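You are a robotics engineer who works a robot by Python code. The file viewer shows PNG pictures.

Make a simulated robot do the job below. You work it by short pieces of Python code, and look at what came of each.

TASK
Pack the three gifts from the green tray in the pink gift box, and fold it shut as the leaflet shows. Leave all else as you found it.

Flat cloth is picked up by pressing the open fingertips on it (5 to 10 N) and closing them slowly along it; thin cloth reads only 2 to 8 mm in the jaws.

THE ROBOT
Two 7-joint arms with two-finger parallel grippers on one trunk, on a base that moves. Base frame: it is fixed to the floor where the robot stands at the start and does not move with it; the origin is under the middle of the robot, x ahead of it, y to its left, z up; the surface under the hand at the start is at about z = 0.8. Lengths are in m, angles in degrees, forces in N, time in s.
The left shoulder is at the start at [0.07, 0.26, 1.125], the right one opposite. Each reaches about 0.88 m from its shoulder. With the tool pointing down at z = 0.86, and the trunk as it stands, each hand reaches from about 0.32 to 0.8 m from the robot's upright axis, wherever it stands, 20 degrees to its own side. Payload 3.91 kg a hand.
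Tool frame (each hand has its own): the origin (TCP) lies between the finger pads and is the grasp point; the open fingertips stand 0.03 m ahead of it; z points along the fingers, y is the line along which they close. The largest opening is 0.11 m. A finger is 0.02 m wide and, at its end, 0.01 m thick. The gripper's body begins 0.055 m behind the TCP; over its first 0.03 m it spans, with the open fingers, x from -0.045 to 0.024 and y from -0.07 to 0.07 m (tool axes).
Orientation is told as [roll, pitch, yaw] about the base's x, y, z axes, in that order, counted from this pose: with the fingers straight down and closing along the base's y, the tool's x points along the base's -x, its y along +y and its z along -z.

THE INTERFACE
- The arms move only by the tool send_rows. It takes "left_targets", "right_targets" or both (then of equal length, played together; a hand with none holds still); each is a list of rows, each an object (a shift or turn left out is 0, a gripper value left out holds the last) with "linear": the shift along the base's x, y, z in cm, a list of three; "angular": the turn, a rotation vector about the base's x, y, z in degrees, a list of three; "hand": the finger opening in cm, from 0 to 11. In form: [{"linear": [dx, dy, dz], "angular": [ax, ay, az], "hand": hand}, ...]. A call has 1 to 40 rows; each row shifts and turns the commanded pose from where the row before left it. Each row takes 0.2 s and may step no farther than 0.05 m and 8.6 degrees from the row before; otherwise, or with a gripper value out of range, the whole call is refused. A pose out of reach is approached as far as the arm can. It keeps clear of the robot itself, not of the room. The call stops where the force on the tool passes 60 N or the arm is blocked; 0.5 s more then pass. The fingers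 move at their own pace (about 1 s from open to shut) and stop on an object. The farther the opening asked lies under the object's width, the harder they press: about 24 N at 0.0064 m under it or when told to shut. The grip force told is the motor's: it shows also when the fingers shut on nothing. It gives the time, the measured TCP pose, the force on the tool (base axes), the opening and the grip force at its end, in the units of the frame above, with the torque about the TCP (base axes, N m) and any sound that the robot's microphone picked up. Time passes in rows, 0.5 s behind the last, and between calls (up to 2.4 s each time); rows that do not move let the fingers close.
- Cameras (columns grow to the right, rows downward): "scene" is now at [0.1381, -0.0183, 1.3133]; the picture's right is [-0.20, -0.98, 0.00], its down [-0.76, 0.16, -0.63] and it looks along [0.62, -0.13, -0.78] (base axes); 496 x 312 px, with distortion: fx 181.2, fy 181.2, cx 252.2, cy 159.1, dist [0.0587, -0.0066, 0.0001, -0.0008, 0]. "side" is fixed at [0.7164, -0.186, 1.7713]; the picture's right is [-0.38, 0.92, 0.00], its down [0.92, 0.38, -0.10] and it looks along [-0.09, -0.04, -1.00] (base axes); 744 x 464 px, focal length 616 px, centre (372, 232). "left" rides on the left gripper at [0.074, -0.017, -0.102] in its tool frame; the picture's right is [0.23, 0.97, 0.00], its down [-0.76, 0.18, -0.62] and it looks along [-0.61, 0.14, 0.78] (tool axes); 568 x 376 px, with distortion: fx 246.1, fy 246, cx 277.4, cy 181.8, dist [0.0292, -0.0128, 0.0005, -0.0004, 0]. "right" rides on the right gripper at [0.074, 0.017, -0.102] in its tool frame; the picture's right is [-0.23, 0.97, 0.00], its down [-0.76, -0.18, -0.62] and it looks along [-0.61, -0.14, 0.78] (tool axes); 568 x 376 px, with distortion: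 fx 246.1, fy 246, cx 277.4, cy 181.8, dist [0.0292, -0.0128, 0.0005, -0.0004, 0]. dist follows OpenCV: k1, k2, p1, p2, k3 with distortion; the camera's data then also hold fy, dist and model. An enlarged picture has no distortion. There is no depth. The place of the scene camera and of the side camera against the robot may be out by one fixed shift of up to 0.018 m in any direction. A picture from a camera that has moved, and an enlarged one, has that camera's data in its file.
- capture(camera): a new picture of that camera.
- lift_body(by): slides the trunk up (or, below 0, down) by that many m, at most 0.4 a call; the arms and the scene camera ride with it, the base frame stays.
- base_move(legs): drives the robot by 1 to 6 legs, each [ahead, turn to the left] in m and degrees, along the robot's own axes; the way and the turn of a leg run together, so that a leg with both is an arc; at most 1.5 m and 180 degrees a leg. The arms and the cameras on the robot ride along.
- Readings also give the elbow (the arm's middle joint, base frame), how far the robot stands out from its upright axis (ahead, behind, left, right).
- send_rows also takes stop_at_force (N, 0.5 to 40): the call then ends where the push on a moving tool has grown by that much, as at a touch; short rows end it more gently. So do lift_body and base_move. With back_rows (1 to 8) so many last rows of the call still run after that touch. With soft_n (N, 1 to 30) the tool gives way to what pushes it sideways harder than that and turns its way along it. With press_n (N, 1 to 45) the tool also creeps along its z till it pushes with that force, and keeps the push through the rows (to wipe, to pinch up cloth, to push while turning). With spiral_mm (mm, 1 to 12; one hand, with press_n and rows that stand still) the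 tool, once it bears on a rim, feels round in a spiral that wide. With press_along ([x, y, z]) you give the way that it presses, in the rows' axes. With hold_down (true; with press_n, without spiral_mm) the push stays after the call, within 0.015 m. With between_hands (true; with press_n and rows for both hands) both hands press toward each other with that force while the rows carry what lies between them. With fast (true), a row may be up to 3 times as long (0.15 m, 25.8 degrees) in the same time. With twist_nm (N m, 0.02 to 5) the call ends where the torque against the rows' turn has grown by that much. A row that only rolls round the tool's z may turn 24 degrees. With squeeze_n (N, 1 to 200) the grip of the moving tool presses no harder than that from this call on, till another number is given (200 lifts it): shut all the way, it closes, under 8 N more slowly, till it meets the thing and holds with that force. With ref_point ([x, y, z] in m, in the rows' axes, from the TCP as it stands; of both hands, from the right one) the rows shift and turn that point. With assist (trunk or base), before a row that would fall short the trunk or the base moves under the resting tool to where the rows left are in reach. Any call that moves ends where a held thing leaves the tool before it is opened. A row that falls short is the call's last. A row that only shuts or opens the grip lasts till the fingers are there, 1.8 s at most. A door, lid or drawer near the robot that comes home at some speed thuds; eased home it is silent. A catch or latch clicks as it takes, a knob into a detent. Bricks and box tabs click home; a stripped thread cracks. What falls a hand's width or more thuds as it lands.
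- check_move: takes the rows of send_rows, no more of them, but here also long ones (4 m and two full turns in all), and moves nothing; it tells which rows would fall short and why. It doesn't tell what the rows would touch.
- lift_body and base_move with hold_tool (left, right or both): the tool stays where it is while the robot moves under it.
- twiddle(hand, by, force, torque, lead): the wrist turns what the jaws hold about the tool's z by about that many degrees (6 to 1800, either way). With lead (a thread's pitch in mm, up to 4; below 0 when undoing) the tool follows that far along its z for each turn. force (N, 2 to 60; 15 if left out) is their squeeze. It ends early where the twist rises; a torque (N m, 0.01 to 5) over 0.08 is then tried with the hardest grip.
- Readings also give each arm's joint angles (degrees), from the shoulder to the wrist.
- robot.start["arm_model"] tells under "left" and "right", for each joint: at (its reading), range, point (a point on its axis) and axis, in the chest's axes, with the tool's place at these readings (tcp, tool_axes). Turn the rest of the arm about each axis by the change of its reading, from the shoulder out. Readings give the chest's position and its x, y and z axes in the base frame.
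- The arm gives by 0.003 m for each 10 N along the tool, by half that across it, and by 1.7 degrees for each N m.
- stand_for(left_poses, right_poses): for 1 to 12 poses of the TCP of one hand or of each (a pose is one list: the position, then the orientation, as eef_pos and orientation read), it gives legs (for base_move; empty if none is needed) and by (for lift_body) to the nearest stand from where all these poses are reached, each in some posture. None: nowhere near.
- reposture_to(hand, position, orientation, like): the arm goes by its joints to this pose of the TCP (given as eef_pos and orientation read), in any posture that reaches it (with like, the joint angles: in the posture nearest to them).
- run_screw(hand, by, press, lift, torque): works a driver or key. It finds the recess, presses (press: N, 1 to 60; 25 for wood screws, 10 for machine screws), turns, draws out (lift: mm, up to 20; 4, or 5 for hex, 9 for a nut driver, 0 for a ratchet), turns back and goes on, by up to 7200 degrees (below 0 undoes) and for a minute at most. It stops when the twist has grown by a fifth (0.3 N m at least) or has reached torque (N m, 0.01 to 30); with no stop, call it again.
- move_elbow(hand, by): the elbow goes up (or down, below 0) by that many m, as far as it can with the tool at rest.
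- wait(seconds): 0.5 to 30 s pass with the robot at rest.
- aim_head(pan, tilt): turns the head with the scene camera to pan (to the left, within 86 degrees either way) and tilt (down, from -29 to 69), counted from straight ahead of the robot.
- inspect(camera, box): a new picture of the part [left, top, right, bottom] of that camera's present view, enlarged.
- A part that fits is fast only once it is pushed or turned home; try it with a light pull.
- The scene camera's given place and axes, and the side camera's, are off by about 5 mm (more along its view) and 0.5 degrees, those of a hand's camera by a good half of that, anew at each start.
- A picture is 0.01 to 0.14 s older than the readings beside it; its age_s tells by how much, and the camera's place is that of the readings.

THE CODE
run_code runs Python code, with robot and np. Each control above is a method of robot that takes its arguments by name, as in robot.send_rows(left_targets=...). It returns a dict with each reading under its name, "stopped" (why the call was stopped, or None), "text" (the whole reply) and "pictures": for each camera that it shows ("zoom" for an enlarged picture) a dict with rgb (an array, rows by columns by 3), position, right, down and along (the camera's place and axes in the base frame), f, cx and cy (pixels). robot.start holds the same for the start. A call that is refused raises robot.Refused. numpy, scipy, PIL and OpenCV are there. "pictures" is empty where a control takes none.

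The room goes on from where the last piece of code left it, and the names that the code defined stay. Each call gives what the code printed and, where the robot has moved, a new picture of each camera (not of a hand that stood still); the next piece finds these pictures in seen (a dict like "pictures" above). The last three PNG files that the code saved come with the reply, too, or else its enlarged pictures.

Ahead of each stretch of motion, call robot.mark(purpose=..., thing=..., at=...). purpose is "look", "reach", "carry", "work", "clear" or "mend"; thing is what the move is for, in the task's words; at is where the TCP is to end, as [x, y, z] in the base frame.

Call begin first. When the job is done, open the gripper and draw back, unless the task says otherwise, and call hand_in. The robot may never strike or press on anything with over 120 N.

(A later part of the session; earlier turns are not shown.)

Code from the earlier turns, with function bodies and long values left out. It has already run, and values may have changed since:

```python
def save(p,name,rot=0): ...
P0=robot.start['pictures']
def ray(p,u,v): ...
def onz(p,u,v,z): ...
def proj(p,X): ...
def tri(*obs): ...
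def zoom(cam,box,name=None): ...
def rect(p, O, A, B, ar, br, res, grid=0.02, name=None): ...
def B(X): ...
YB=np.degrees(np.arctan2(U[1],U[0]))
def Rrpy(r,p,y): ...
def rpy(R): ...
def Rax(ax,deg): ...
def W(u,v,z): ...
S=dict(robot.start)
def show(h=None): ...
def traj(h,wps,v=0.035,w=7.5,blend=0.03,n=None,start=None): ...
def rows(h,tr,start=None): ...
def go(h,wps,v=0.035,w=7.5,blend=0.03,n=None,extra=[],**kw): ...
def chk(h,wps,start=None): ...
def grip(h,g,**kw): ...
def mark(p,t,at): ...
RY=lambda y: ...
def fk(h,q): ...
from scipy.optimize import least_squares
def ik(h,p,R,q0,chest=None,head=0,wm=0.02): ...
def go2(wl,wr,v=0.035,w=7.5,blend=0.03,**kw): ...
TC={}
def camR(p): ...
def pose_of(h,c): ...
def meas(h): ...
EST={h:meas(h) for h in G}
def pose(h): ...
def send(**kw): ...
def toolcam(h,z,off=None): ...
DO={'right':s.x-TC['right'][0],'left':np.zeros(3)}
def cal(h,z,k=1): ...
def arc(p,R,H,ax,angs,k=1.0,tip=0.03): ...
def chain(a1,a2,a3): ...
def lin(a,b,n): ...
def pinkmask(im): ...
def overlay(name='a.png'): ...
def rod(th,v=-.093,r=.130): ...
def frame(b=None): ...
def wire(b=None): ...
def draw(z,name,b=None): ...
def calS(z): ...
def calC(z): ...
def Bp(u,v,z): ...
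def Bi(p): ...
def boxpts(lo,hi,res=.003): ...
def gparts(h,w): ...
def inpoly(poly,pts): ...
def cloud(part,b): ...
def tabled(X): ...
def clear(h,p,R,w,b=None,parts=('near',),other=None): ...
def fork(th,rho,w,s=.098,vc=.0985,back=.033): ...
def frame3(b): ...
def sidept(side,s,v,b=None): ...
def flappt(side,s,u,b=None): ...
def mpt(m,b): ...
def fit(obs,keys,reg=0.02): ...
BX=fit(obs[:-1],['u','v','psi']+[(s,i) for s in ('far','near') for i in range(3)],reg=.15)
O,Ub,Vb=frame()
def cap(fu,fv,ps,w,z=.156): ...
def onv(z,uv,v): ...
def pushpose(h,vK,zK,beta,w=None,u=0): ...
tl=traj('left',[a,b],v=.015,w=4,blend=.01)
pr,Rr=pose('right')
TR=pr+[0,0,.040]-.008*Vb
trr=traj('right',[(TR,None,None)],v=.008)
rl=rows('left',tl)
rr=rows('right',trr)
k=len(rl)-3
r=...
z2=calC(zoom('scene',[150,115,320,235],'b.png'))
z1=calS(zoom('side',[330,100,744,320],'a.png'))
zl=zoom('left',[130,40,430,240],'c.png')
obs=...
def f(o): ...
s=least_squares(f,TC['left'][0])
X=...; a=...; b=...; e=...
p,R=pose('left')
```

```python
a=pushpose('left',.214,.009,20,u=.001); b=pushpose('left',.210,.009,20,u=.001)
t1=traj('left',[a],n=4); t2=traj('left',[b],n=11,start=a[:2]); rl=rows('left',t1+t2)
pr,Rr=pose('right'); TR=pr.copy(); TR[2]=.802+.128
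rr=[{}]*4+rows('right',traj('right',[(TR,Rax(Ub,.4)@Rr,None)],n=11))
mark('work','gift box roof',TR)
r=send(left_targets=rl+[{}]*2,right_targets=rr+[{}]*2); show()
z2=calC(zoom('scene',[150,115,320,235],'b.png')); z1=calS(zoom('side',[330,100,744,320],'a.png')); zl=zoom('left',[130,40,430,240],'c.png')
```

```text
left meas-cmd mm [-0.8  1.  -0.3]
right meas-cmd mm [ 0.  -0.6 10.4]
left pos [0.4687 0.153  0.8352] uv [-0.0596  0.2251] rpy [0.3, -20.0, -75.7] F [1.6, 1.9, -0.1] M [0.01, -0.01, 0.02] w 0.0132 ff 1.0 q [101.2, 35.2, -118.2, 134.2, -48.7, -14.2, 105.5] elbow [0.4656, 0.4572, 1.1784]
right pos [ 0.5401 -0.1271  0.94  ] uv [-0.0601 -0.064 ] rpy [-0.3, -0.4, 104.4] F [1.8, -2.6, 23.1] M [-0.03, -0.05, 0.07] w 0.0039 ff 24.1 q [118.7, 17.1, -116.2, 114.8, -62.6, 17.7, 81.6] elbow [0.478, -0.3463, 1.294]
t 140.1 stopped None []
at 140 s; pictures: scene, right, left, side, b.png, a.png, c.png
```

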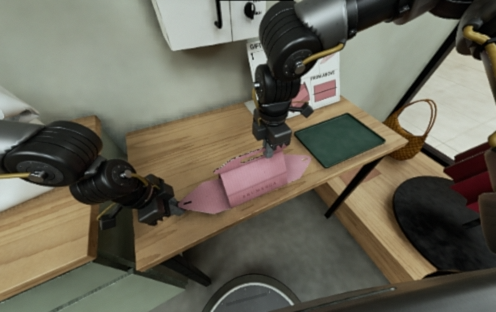

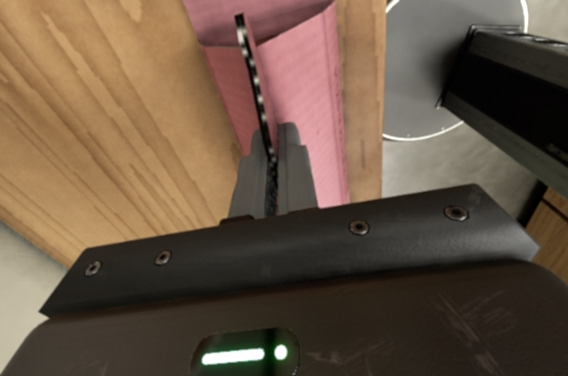

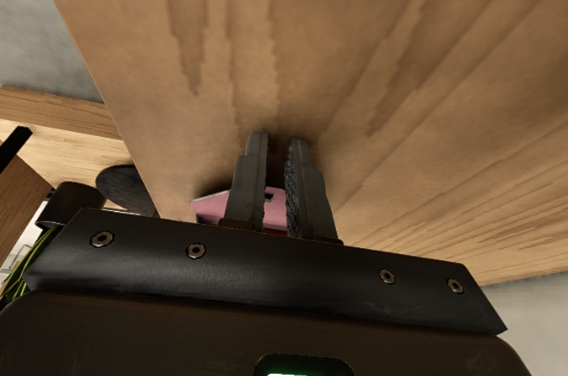

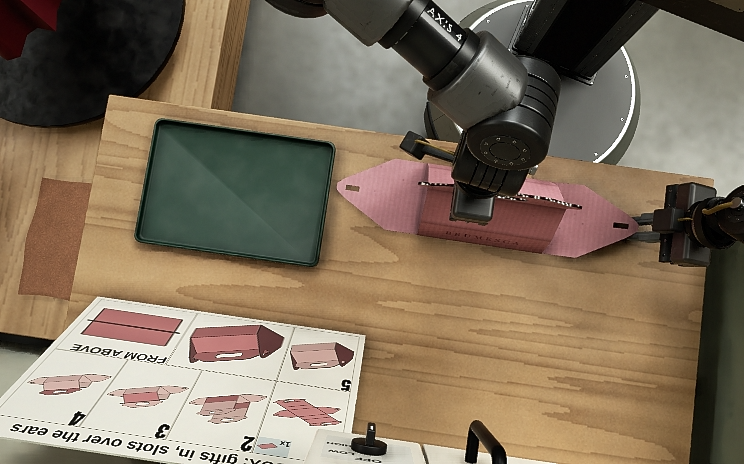

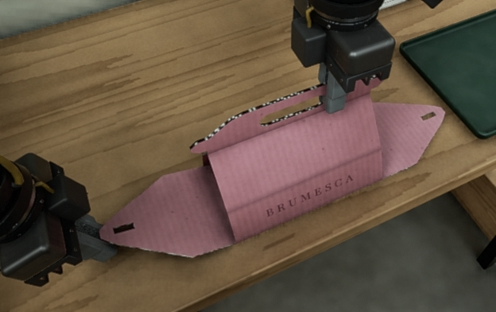

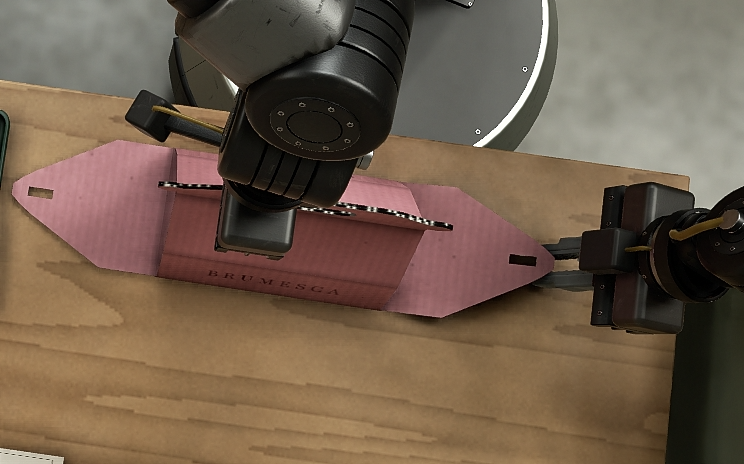

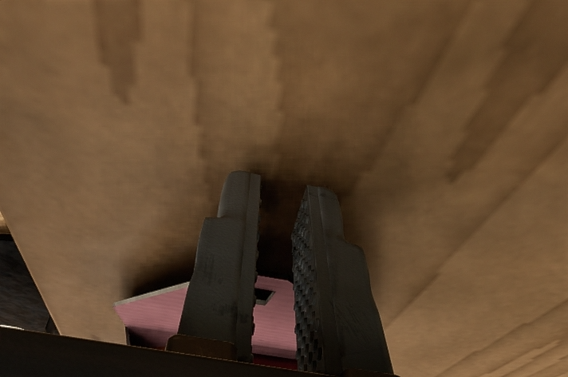

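```python
def push_to(h,z,maxF=42):
    for i in range(5):
        d=meas(h)[0][2]-z
        if d<.0012 or S[h+'_wrist_force'][2]>maxF: break
        d=min(d,.005); r=send(**{h+'_targets':[{'linear':[0,0,-float(d)*100/3]}]*3}); show(h)
        if r['stopped']: break
push_to('right',.9305)
z2=calC(zoom('scene',[150,115,320,235],'b.png')); z1=calS(zoom('side',[330,100,744,320],'a.png')); zz=cal('right',zoom('right',[130,0,430,220],'c.png'))
```

```text
right meas-cmd mm [0.  1.2 2. ]
right pos [ 0.5408 -0.1261  0.937 ] uv [-0.0592 -0.0632] rpy [-0.2, -0.9, 104.3] F [1.0, -4.2, 28.7] M [0.03, 0.05, 0.08] w 0.0034 ff 24.3 q [118.1, 17.3, -116.3, 114.8, -62.3, 17.2, 81.3] elbow [0.4792, -0.3457, 1.2903]
t 141.0 stopped None []
right meas-cmd mm [ 0.8  1.4 -4.8]
right pos [ 0.5408 -0.1261  0.926 ] uv [-0.0592 -0.0632] rpy [-0.1, -0.9, 104.3] F [0.7, -0.3, 13.6] M [0.05, 0.0, 0.06] w 0.0037 ff 24.0 q [117.0, 17.0, -116.7, 114.6, -62.0, 16.1, 81.3] elbow [0.4814, -0.3438, 1.2805]
t 142.1 stopped None []
at 142 s; pictures: scene, right, side, b.png, a.png, c.png
```

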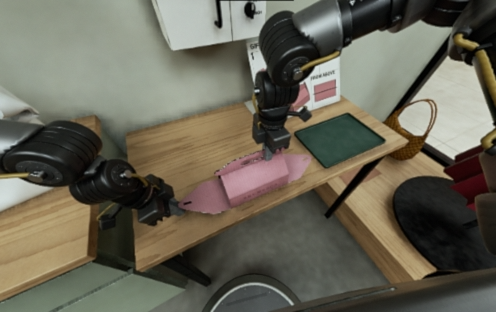

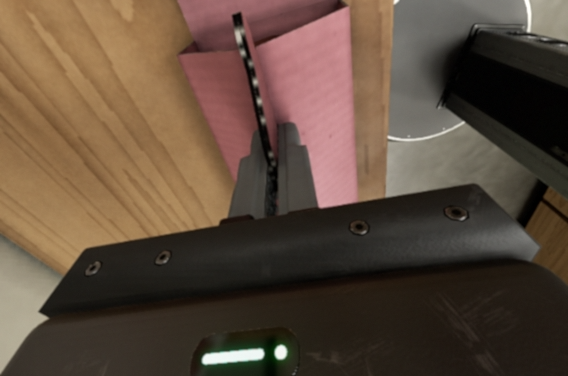

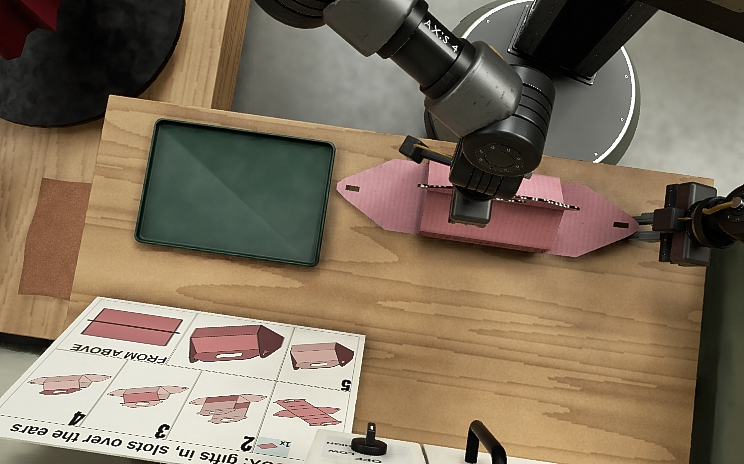

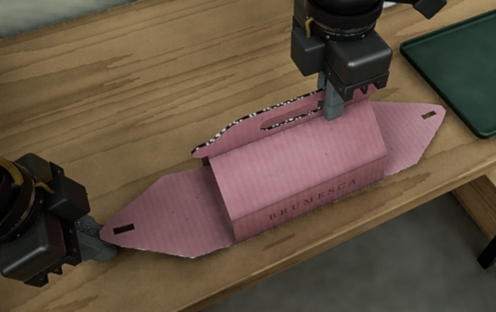

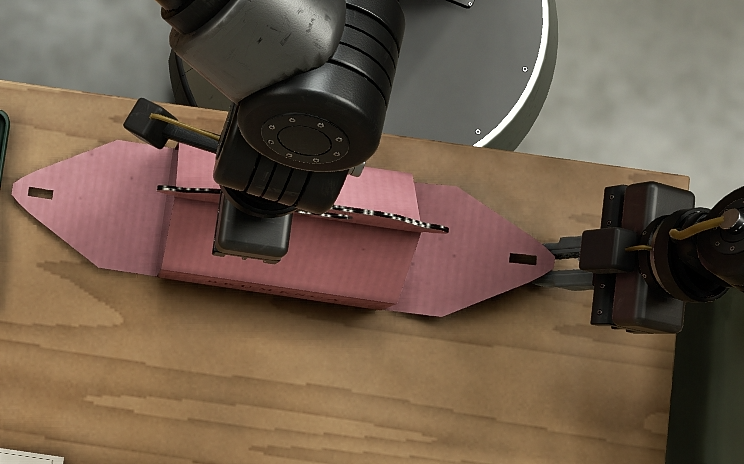

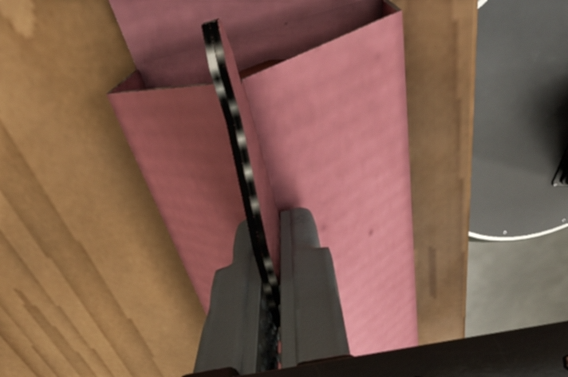

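```python
for n,a,b in (('slotL',(523,259),(124,229)),('slotR',(41,193.5),(428,114)),('earL',(449,229.5),(192,155)),('earR',(157,188),(377,88))):
    X,e=tri((z1,*a),(z2,*b)); print(n,Bi(X),e)
z3=calC(zoom('scene',[170,160,250,222],'a.png')); z4=calC(zoom('scene',[262,135,322,185],'b.png')); z5=calS(zoom('side',[525,165,665,265],'c.png'))
```

```text
slotL [0.0014 0.1998 0.0231] [0.0015532238834161274, 0.0015532238834162848]
slotR [ 0.001  -0.2171  0.0018] [0.0006688411291506701, 0.0006688411291506579]
earL [0.001  0.1069 0.1092] [0.0017284213238620773, 0.0017284213238620903]
earR [ 0.0011 -0.12    0.1013] [0.0012394963403325843, 0.001239496340332639]
at 142 s; pictures: a.png, b.png, c.png
```

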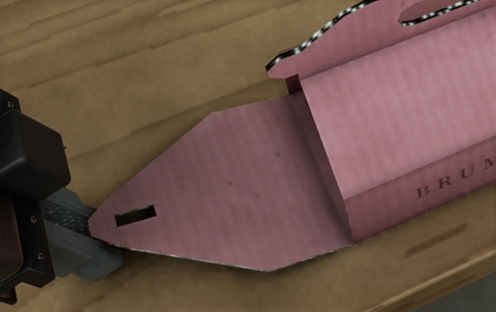

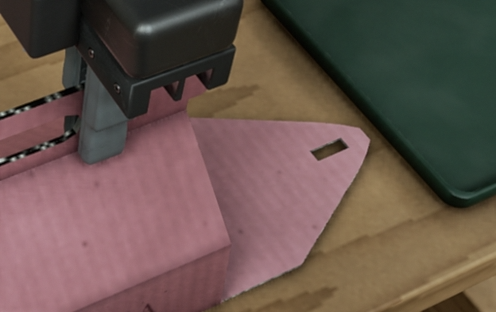

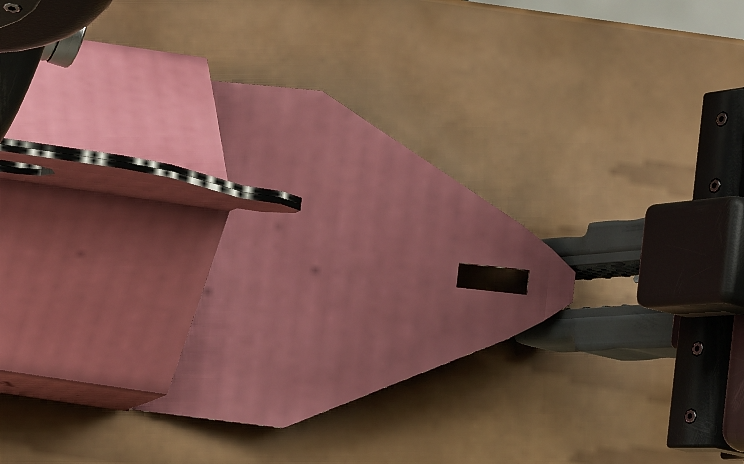

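```python
BX.update(u=BX['u']+.001,v=BX['v']-.008,far=[88,145,90],near=[88,145,90]); O,Ub,Vb=frame()
def flappath(h,phis,r,d,beta=20,w=None,u=0,hv=.0995):
    out=[]
    for ph in phis:
        rr,dd,bb=[x(ph) if callable(x) else x for x in (r,d,beta)]
        a=np.radians(ph); b=np.radians(bb)
        if ph<90-bb: K=(hv+rr*np.cos(a)-dd*np.sin(b),rr*np.sin(a)-dd*np.cos(b))
        else: K=(hv+(rr-dd)*np.cos(a),(rr-dd)*np.sin(a))
        out.append(pushpose(h,K[0]+.002*np.sin(a),K[1],bb,w,u))
    return out
p,R=pose('left'); print('K',Bi(p+R@[-.01,0,.03]))
wp=flappath('left',[13,20,27,34,41,48,55,62,69,76],lambda f:np.interp(f,[12,70],[.129,.132]),lambda f:np.interp(f,[12,40,70],[.020,.020,.025]))
print(Bi(wp[0][0]),Bi(p)); print(clear('left',*pushpose('left',.100,.107,20,1.3),other=('right',*pose('right'),.4)))
mark('work','gift box left end flap',wp[-1][0])
r=go('left',wp,v=.009,blend=.002); show('right')
z3=calC(zoom('scene',[180,135,270,215],'a.png')); zl=cal('left',zoom('left',[190,110,370,235],'b.png')); z5=calS(zoom('side',[515,155,655,265],'c.png'))
```

```text
K [-0.0002  0.2184  0.0089]
[-0.      0.2385  0.035 ] [-0.0002  0.2381  0.0336]
 |near f+ 8 f- 5 body 74 cam 129 |table f+ 102 f- 102 body 177 cam 183 |other 97
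left meas-cmd mm [0.4 0.4 1.6]
left pos [0.4927 0.0649 0.9318] uv [-0.0583  0.1338] rpy [-0.2, -19.7, -75.7] F [-0.3, -0.1, 0.3] M [0.04, -0.03, 0.0] w 0.0126 ff 0.1 q [113.0, 21.7, -109.2, 128.2, -51.6, 0.9, 120.8] elbow [0.4846, 0.3749, 1.2597]
t 146.1 stopped None []
right pos [ 0.5396 -0.1263  0.9244] uv [-0.0604 -0.0631] rpy [0.0, -0.8, 104.3] F [0.6, -0.7, 10.5] M [0.37, 0.1, -0.04] w 0.0037 ff 23.9 q [116.9, 17.0, -116.8, 114.6, -62.0, 16.0, 81.4] elbow [0.4821, -0.3429, 1.2811]
t 146.1 stopped None []
at 146 s; pictures: scene, left, side, a.png, b.png, c.png
```

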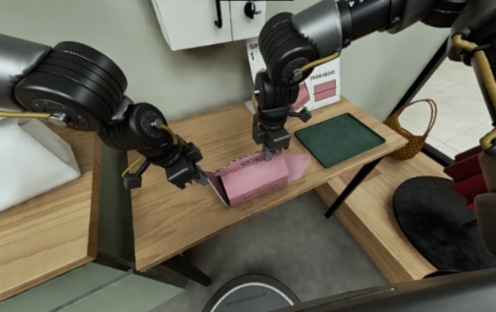

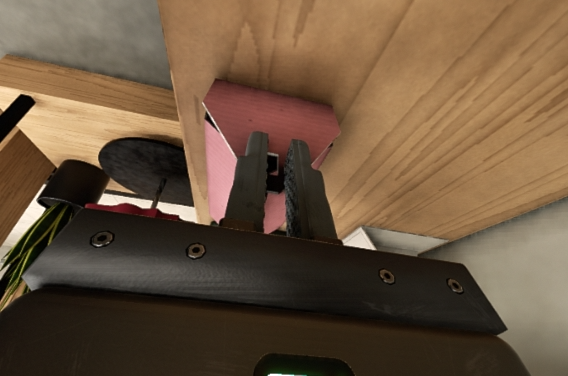

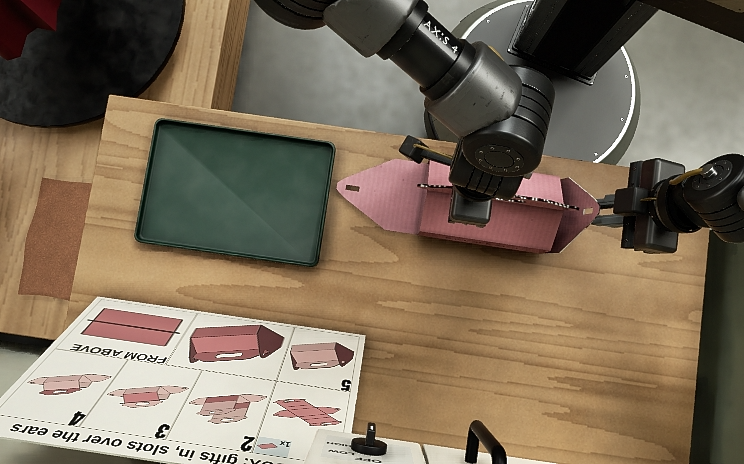

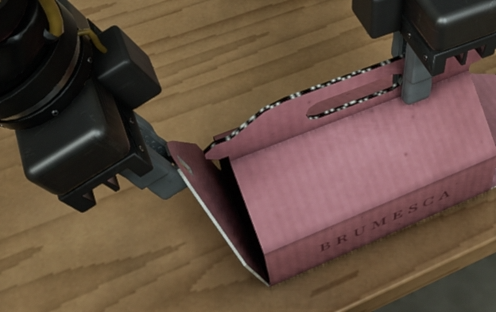

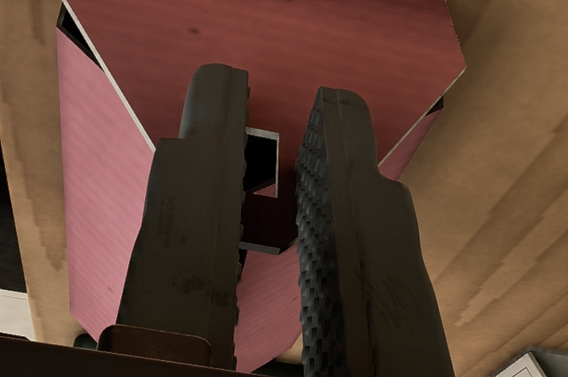

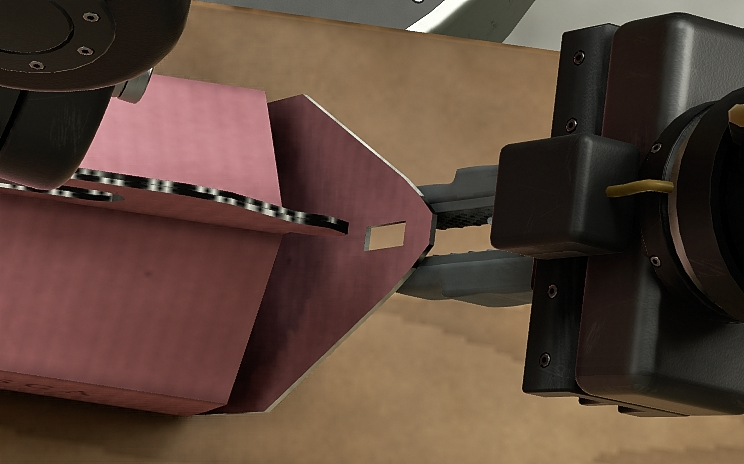

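```python
z3=calC(zoom('scene',[196,160,236,188],'a.png')); z5=calS(zoom('side',[556,190,612,230],'c.png'))
```

```text
at 146 s; pictures: a.png, c.png
```

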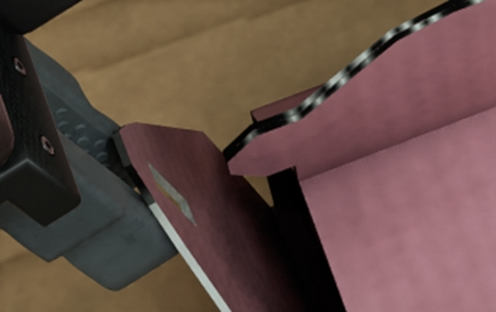

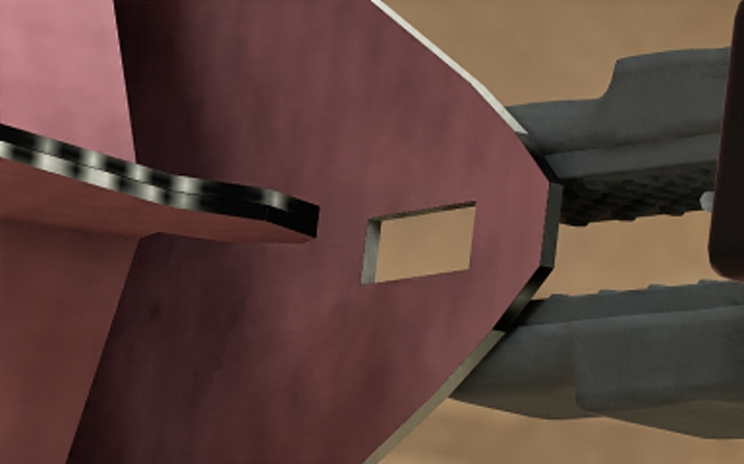

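```python
def T2(n,a,b):
    X,e=tri(a,b); x=Bi(X); print(n,(x*1000).round(1),'r from hinge %.1f'%(np.hypot(abs(x[1])-.0995,x[2])*1000),round(e[0]*1000,1)); return x
for n,a,b in (('ear tip top',(318,221),(226,156)),('slot top near',(476,201),(155,179)),('slot top far',(469,269),(148,162)),('slot bot near',(368,219),(196,226)),('slot bot far',(361,284),(187,204)),('tip near',(548,182),(131,160)),('tip far',(540,266),(119,129))):
    T2(n,(z5,*a),(z3,*b))
```

```text
ear tip top [  0.9 114.3 109.8] r from hinge 110.8 1.4
slot top near [ -2.9 131.4 116. ] r from hinge 120.3 0.9
slot top far [  4.7 131.8 113.3] r from hinge 117.9 1.4
slot bot near [ -3.4 126.1  92.7] r from hinge 96.4 1.2
slot bot far [  4.5 126.2  91.7] r from hinge 95.5 1.4
tip near [ -4.2 135.3 128.1] r from hinge 133.0 1.1
tip far [  5.8 135.4 127.7] r from hinge 132.6 1.3
at 146 s; pictures: none, as the robot has not moved
```

```python
wp=[pushpose('left',.114,.106,20,u=.001),pushpose('left',.096,.107,20,u=.001)]
mark('work','gift box left end flap',wp[-1][0])
r=go('left',wp,v=.003,blend=.002,stop_at_force=8); print(r['text'])
p,R=pose('left'); print('K',Bi(p+R@[-.01,0,.03]))
z3=calC(zoom('scene',[196,155,256,215],'a.png')); z5=calS(zoom('side',[535,165,615,260],'c.png')); zl=cal('left',zoom('left',[190,110,370,235],'b.png'))
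```

```text
left meas-cmd mm [-1.4  1.6 -1.4]
left pos [0.4999 0.0355 0.9321] uv [-0.0586  0.1035] rpy [-0.2, -19.5, -75.7] F [-1.7, 6.9, 0.0] M [0.19, 0.07, -0.02] w 0.0126 ff 0.2 q [112.4, 17.1, -107.9, 124.2, -52.1, 1.8, 122.0] elbow [0.4903, 0.3429, 1.2592]
t 148.9 stopped None ['heard: click, click']
t: 148.9
left_eef_pos: [0.4999, 0.0355, 0.9321]
left_orientation: [-0.2, -19.5, -75.7]
left_wrist_force: [-1.7, 6.9, 0.0]
left_moment: [0.19, 0.07, -0.02]
left_gripper_width: 0.0126
left_finger_force: 0.2
left_joint angles: [112.4, 17.1, -107.9, 124.2, -52.1, 1.8, 122.0]
left_elbow: [0.4903, 0.3429, 1.2592]
right_eef_pos: [0.5397, -0.1264, 0.9241]
right_orientation: [0.0, -0.8, 104.3]
right_wrist_force: [-0.3, -4.1, 9.9]
right_moment: [0.27, 0.09, 0.03]
right_gripper_width: 0.0037
right_finger_force: 23.8
right_joint angles: [116.8, 17.0, -116.8, 114.6, -62.0, 16.0, 81.4]
right_elbow: [0.4806, -0.3427, 1.2842]
left joints allow a turn about the tool's z of: [290.0, -50.0]
trunk travel left (down, up): [-0.637, 0.303]
robot x, y, heading: [0.0765, -0.002, -0.2]
stands out: [0.526, 0.284, 0.417, 0.414]
chest position: [0.0745, 0.0019, 1.1267]
chest axes: [[1.0, 0.0018, 0.0008], [-0.0018, 1.0, -0.0007], [-0.0008, 0.0007, 1.0]]
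head pan, tilt: [-11.7, 50.9]
heard: click, click
K [0.0006 0.0968 0.1064]
at 149 s; pictures: scene, left, side, a.png, c.png, b.png
```

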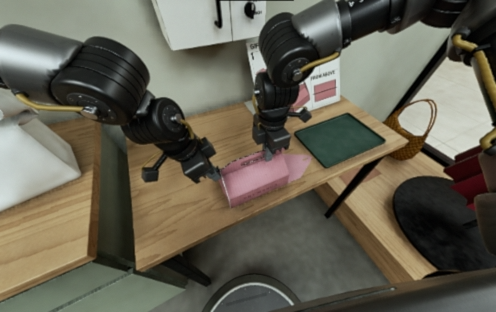

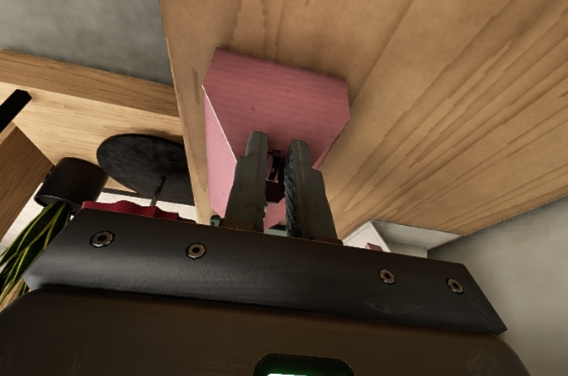

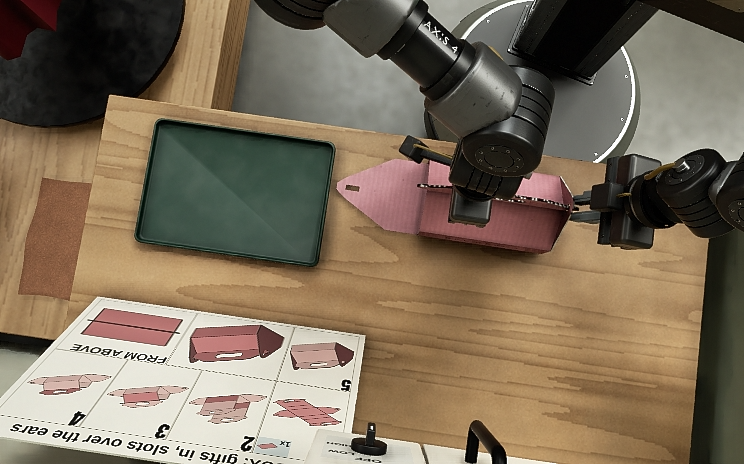

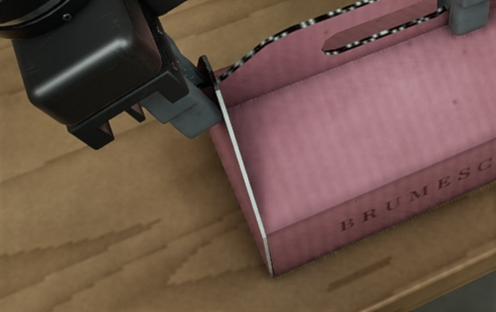

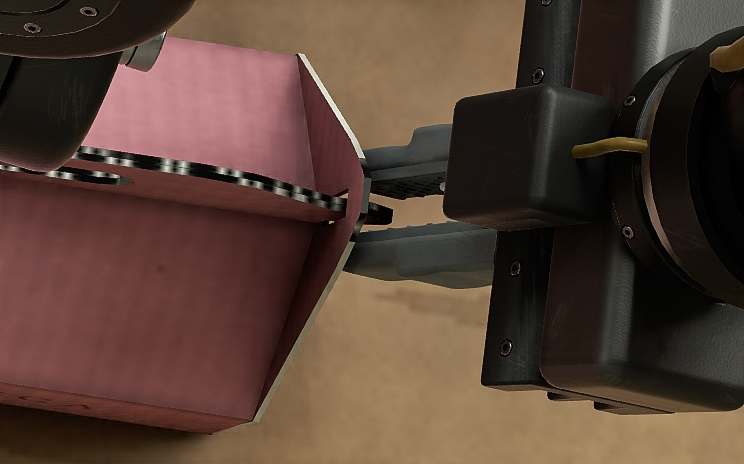

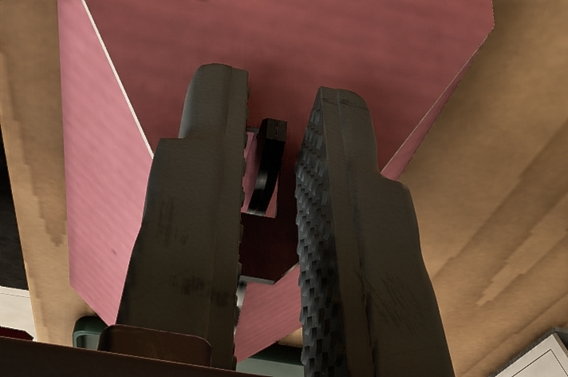

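```python
wp=[pushpose('left',.106,.112,20,1.7,u=.001),pushpose('left',.108,.158,20,1.7,u=.001),pushpose('left',.056,.156,18,1.7,u=.001),pushpose('left',.034,.101,15,1.7,u=.001)]
BX.update(L=90)
for p,R,w_ in traj('left',wp,v=.014,blend=.01)[::2]+[wp[-1]]: print(Bi(p),clear('left',p,R,w_,parts=('L','near'),other=('right',*pose('right'),.4)))
mark('reach','gift box handles',wp[-1][0])
r=go('left',wp,v=.014,blend=.01); show('right')
z3=calC(zoom('scene',[196,135,296,215],'a.png')); z5=calS(zoom('side',[400,140,640,280],'c.png')); zl=cal('left',zoom('left',[130,0,430,220],'b.png'))
```

```text
[0.0008 0.1201 0.1334]  |L f+ 1 f- 1 body 62 cam 126 |near f+ 10 f- 5 body 76 cam 130 |table f+ 104 f- 104 body 179 cam 185 |other 97
[0.001  0.1263 0.1519]  |L f+ 7 f- 7 body 81 cam 142 |near f+ 17 f- 14 body 96 cam 148 |table f+ 122 f- 122 body 197 cam 203 |other 103
[0.001  0.1266 0.177 ]  |L f+ 20 f- 20 body 105 cam 158 |near f+ 38 f- 37 body 119 cam 166 |table f+ 147 f- 147 body 223 cam 228 |other 101
[0.001  0.1067 0.1822]  |L f+ 18 f- 18 body 103 cam 148 |near f+ 35 f- 34 body 117 cam 159 |table f+ 153 f- 153 body 228 cam 235 |other 79
[0.001  0.0811 0.1811]  |L f+ 24 f- 24 body 94 cam 132 |near f+ 25 f- 24 body 108 cam 147 |table f+ 152 f- 152 body 228 cam 236 |other 53
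[0.001  0.0669 0.1631]  |L f+ 29 f- 29 body 75 cam 111 |near f+ 11 f- 6 body 86 cam 126 |table f+ 133 f- 133 body 211 cam 221 |other 40
[0.001  0.0566 0.1393]  |L f+ 31 f- 31 body 52 cam 86 |near f+ 11 f- 6 body 61 cam 101 |table f+ 110 f- 110 body 188 cam 200 |other 29
[0.001  0.0514 0.1274]  |L f+ 33 f- 33 body 42 cam 73 |near f+ 11 f- 6 body 48 cam 89 |table f+ 98 f- 98 body 176 cam 189 |other 26
[0.001  0.0514 0.1274]  |L f+ 33 f- 33 body 42 cam 73 |near f+ 11 f- 6 body 48 cam 89 |table f+ 98 f- 98 body 176 cam 189 |other 26
left meas-cmd mm [ 0.2 -1.1 -0.3]
left pos [ 0.5172 -0.0286  0.9287] uv [-0.0578  0.0371] rpy [0.0, -15.0, -75.8] F [-0.2, 0.1, 0.8] M [0.02, 0.0, 0.0] w 0.017 ff 0.1 q [113.1, 4.3, -108.6, 111.3, -53.2, 7.6, 123.1] elbow [0.4969, 0.2609, 1.2647]
t 152.4 stopped None []
right pos [ 0.5397 -0.1264  0.9241] uv [-0.0603 -0.0632] rpy [0.0, -0.8, 104.3] F [0.2, -0.3, 9.0] M [-0.38, -0.07, -0.05] w 0.0037 ff 24.1 q [116.8, 16.9, -116.8, 114.6, -62.0, 16.0, 81.4] elbow [0.4825, -0.3444, 1.2834]
t 152.4 stopped None []
at 152 s; pictures: scene, left, side, a.png, c.png, b.png
```

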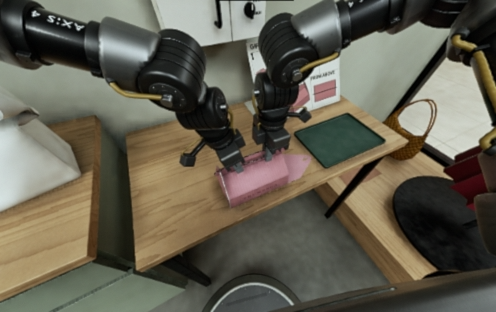

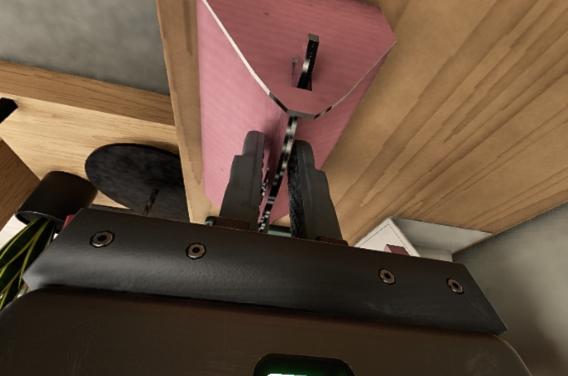

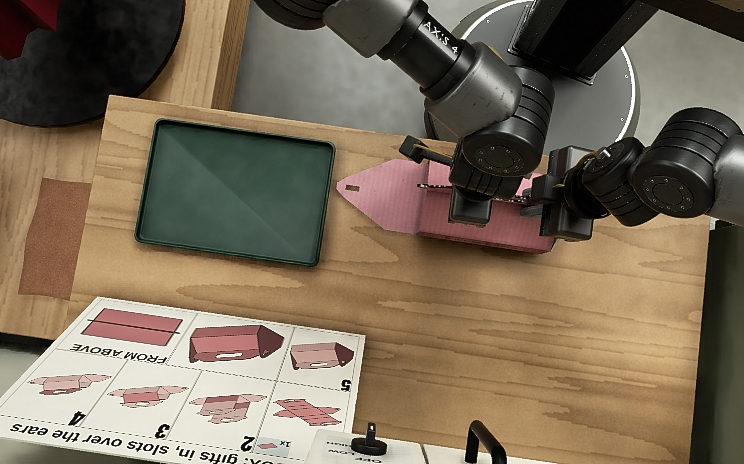

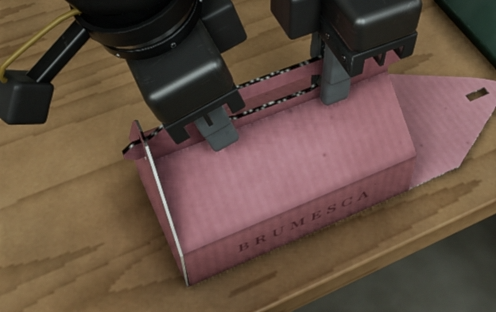

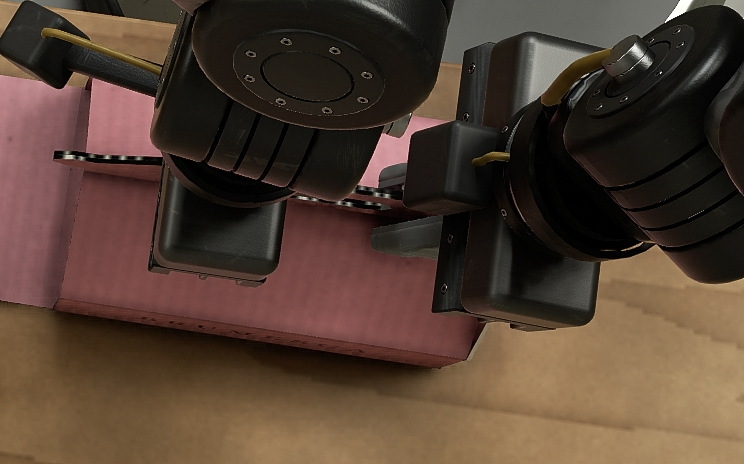

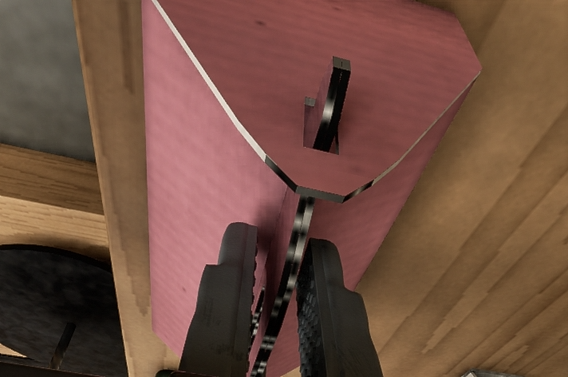

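```python
r=grip('left',0,squeeze_n=200)
mark('clear','gift box handles',pose('right')[0]+[0,0,.05])
r=send(right_targets=[{'linear':[0,0,.12]}]*2,left_targets=[{'linear':[0,0,-.1]}]*2); show()
r=grip('right',1.3); show('left'); EST['right']=meas('right'); EST['left']=meas('left'); PL0=pose('left')
a=pushpose('right',.07,.150,10,u=.001); b=pushpose('right',.15,.145,20,u=.001); c=pushpose('right',.204,.075,20,u=.001)
mark('reach','gift box right end flap',pushpose('right',.18,.009,20)[0])
r=go('right',[a,b,c],v=.02,w=5,blend=.015)
z2=calC(zoom('scene',[190,125,330,225],'b.png')); z1=calS(zoom('side',[330,100,660,290],'a.png')); zl=cal('left',zoom('left',[130,0,430,220],'c.png'))
```

```text
left meas-cmd mm [-0.2 -0.3  0.6]
left pos [ 0.5169 -0.0289  0.9289] uv [-0.0582  0.0369] rpy [0.0, -15.0, -75.9] F [-1.9, -1.9, 0.0] M [-0.08, -0.03, -0.1] w 0.0036 ff 23.9 q [113.1, 4.3, -108.6, 111.2, -53.2, 7.7, 123.0] elbow [0.4969, 0.2609, 1.2647]
t 153.0 stopped None []
left meas-cmd mm [-0.1 -0.1  2.4]
right meas-cmd mm [-0.3 -0.4 -4.9]
left pos [ 0.5169 -0.0289  0.9289] uv [-0.0582  0.0369] rpy [0.0, -15.0, -75.9] F [-3.7, 2.1, 5.0] M [-0.07, 0.05, -0.04] w 0.0036 ff 24.0 q [113.1, 4.3, -108.6, 111.3, -53.2, 7.6, 123.1] elbow [0.4969, 0.2609, 1.2647]
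right pos [ 0.54   -0.1264  0.9241] uv [-0.06   -0.0633] rpy [-0.1, -0.7, 104.1] F [3.1, -0.1, 3.2] M [0.1, -0.01, -0.1] w 0.0037 ff 23.7 q [116.8, 16.9, -116.8, 114.6, -62.0, 15.9, 81.6] elbow [0.4825, -0.3444, 1.2834]
t 153.6 stopped None []
right meas-cmd mm [1.3 0.5 0.3]
right pos [ 0.5428 -0.1251  0.9248] uv [-0.057  -0.0627] rpy [0.1, -0.5, 104.1] F [-0.1, 1.1, -0.3] M [0.02, 0.04, 0.01] w 0.0127 ff 0.1 q [116.7, 16.5, -116.8, 114.2, -62.4, 16.1, 81.5] elbow [0.4825, -0.341, 1.2798]
t 155.3 stopped None []
left pos [ 0.5175 -0.0291  0.9289] uv [-0.0576  0.0365] rpy [0.0, -15.0, -75.9] F [-1.8, 0.0, 4.1] M [0.08, 0.11, -0.08] w 0.0036 ff 23.7 q [113.1, 4.3, -108.6, 111.2, -53.2, 7.6, 123.0] elbow [0.4969, 0.2609, 1.2647]
t 155.3 stopped None []
right meas-cmd mm [-1.  -1.5 -3.9]
right pos [ 0.5842 -0.2958  0.8976] uv [-0.0593 -0.2384] rpy [-0.1, -19.9, 104.6] F [0.0, 0.0, 0.1] M [0.01, 0.01, 0.02] w 0.0127 ff 0.0 q [113.4, 45.8, -124.7, 102.8, -55.4, 26.6, 44.3] elbow [0.4108, -0.5163, 1.226]
t 158.6 stopped None []
at 159 s; pictures: scene, right, left, side, b.png, a.png, c.png
```

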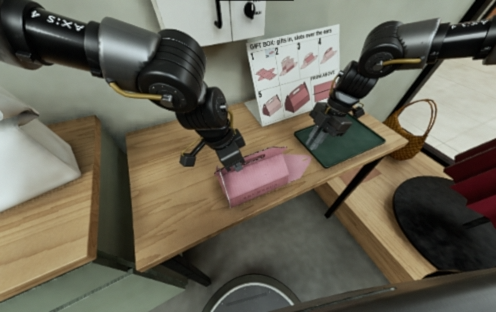

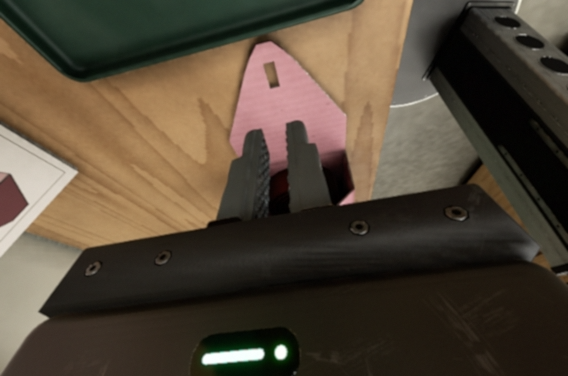

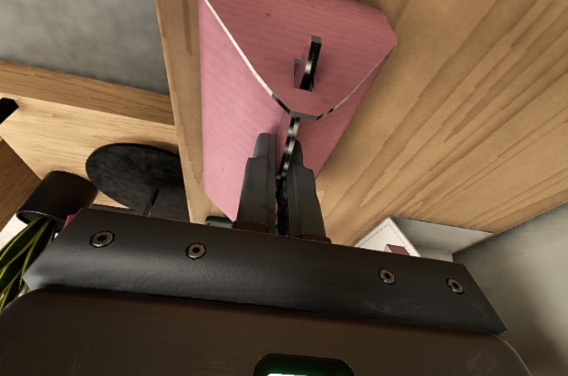

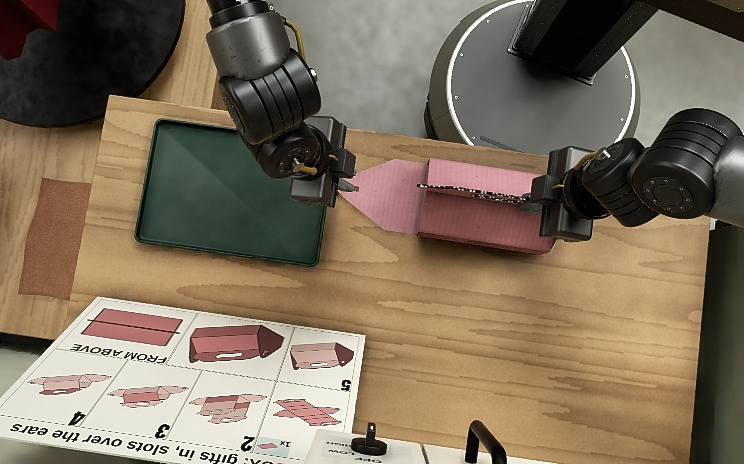

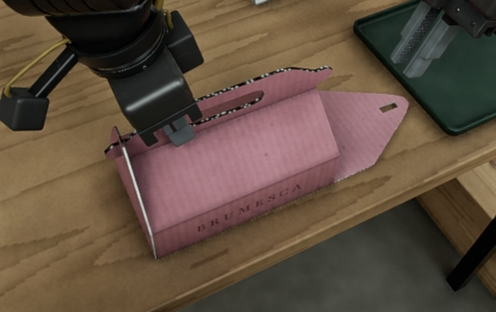

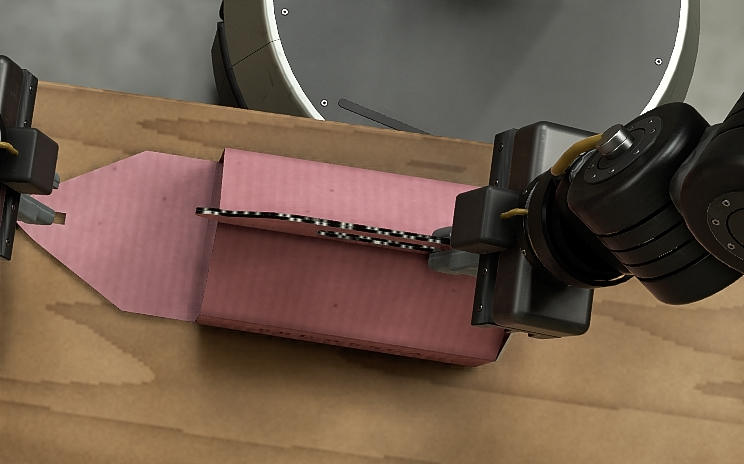

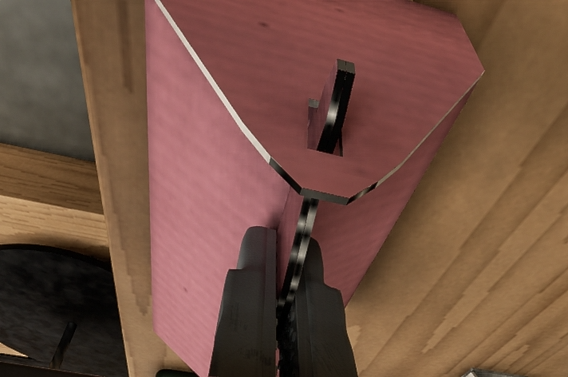

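```python
EST['right']=meas('right'); pl,Rl=pose('left'); TL=pl+[0,0,.044]+.042*Vb
rl=rows('left',traj('left',[(pl+[0,0,.015],None,None),(TL,None,None)],v=.009,blend=.008))
b=pushpose('right',.198,.009,20,u=.001); rr=rows('right',traj('right',[b],v=.015)); k=len(rl)-3
mark('reach','gift box right end flap',b[0])
r=send(left_targets=rl+[{}]*(k+len(rr)-len(rl)),right_targets=[{}]*k+rr); show()
z2=calC(zoom('scene',[170,115,330,225],'b.png')); z1=calS(zoom('side',[330,100,660,290],'a.png')); zz=cal('right',zoom('right',[130,60,430,260],'c.png'))
```

```text
left meas-cmd mm [ 0.5 -0.1 -3.8]
right meas-cmd mm [-0.3  0.9  0.2]
left pos [0.5081 0.012  0.97  ] uv [-0.0565  0.0787] rpy [0.1, -14.7, -75.8] F [0.9, 0.4, -1.5] M [0.13, 0.06, 0.0] w 0.0036 ff 24.3 q [117.7, 11.2, -105.7, 117.9, -55.5, 11.3, 124.1] elbow [0.4805, 0.3076, 1.297]
right pos [ 0.5838 -0.288   0.835 ] uv [-0.0578 -0.2307] rpy [-0.1, -19.9, 104.2] F [-0.2, -0.4, 0.2] M [0.01, 0.0, 0.02] w 0.0127 ff 0.1 q [105.0, 44.9, -124.6, 101.4, -50.9, 20.6, 43.7] elbow [0.4254, -0.508, 1.1868]
t 161.9 stopped None []
at 162 s; pictures: scene, right, left, side, b.png, a.png, c.png
```

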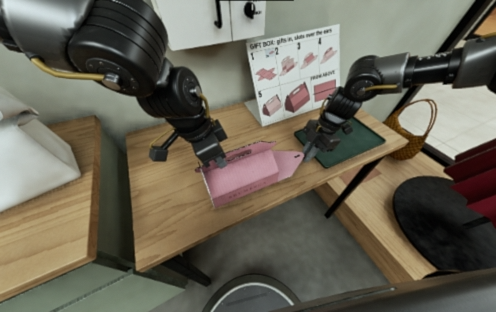

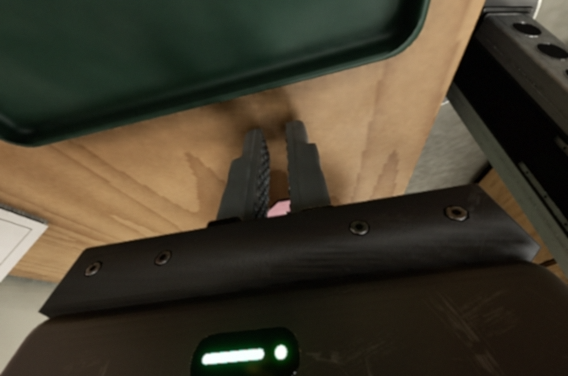

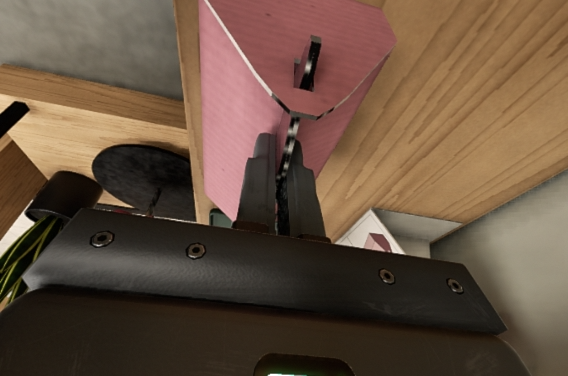

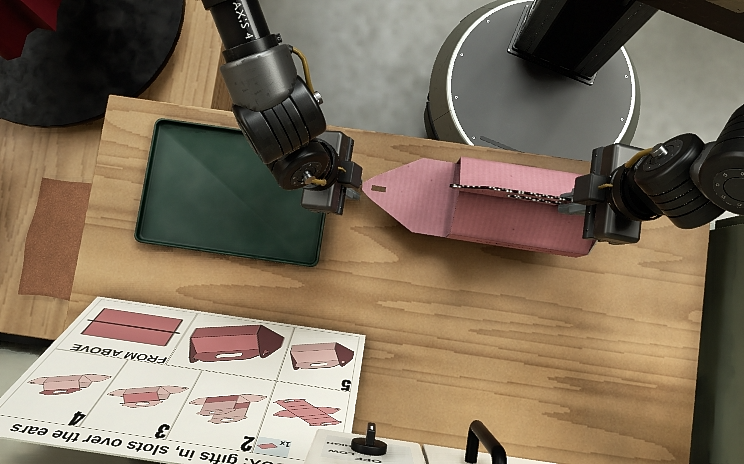

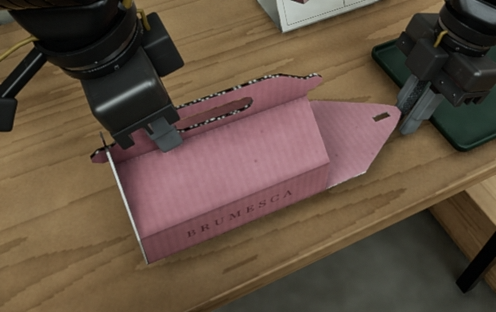

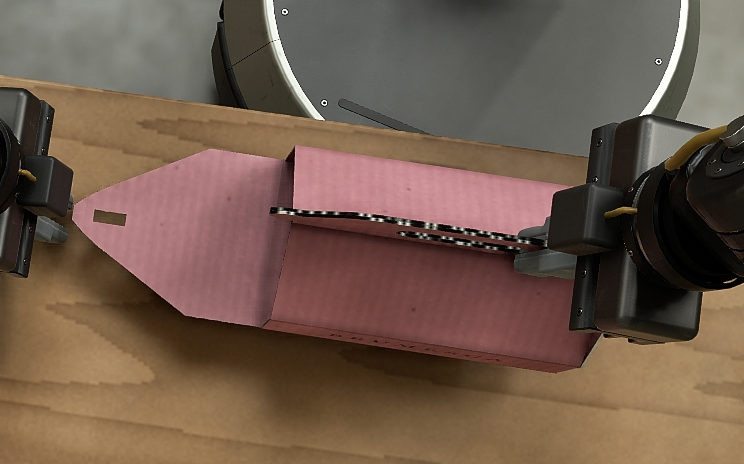

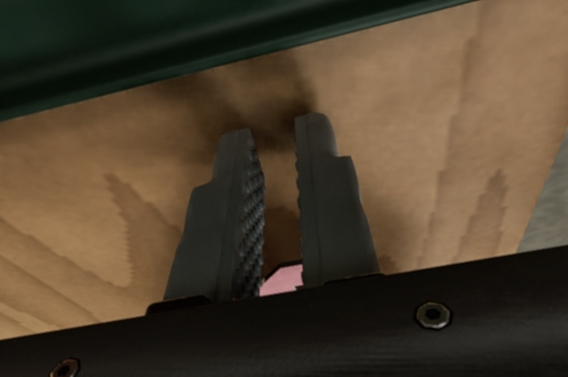

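```python
X,e=tri((zz,295,265),(z1,73,213),(z2,400,110)); print('tip',Bi(X),e)
for n,a,b in (('slotR',(110,218),(381,117)),('earR',(270,210),(322,76))):
    X,e=tri((z1,*a),(z2,*b)); print(n,Bi(X),e)
print('far corner of tip',Bi(onz(zz,280,267,.802+.036)))
p,R=pose('right'); print('K',Bi(p+R@[-.01,0,.03])); EST['left']=meas('left'); print(Bi(PL0[0]),Bi(pose('left')[0]))
```

```text
tip [ 0.0002 -0.1933  0.0402] [0.0010907527039285614, 0.0015935088219136322, 0.0023974818792473537]
slotR [ 0.0005 -0.168   0.0379] [0.0008011702391522564, 0.0008011702391522877]
earR [ 0.001  -0.0732  0.1493] [0.0010425306319276793, 0.001042530631927661]
far corner of tip [ 0.0071 -0.1839  0.036 ]
K [ 0.001  -0.1976  0.0091]
[0.0015 0.0499 0.1281] [0.002  0.0917 0.1683]
at 162 s; pictures: none, as the robot has not moved
```

```python
a=pushpose('right',.179,.009,20,u=.001); b=pushpose('right',.175,.009,20,u=.001)
t1=traj('right',[a],n=4); t2=traj('right',[b],n=10,start=a[:2]); rr=rows('right',t1+t2)
pl,Rl=pose('left'); TL=pl.copy(); TL[2]=.802+.125
rl=[{}]*4+rows('left',traj('left',[(TL,None,None)],n=10))
mark('work','gift box right end flap',b[0])
r=send(left_targets=rl,right_targets=rr); show()
z2=calC(zoom('scene',[170,115,330,225],'b.png')); z1=calS(zoom('side',[330,100,660,290],'a.png')); zz=cal('right',zoom('right',[130,60,430,260],'c.png'))
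```

```text
left meas-cmd mm [-0.1  0.1  4.7]
right meas-cmd mm [ 0.5 -0.3  1.2]
left pos [0.5078 0.0098 0.9318] uv [-0.0573  0.0766] rpy [0.1, -15.6, -75.6] F [-1.4, 5.8, 4.4] M [-0.19, 0.0, 0.05] w 0.0035 ff 24.1 q [113.4, 10.6, -108.8, 118.6, -53.4, 5.2, 123.4] elbow [0.4953, 0.3011, 1.2704]
right pos [ 0.5778 -0.2661  0.836 ] uv [-0.0581 -0.208 ] rpy [-0.1, -19.8, 104.2] F [0.5, -3.3, -0.4] M [0.03, 0.04, 0.03] w 0.0129 ff 1.2 q [105.2, 43.0, -124.7, 103.5, -49.4, 19.1, 47.4] elbow [0.4319, -0.4952, 1.1905]
t 164.8 stopped None []
at 165 s; pictures: scene, right, left, side, b.png, a.png, c.png
```

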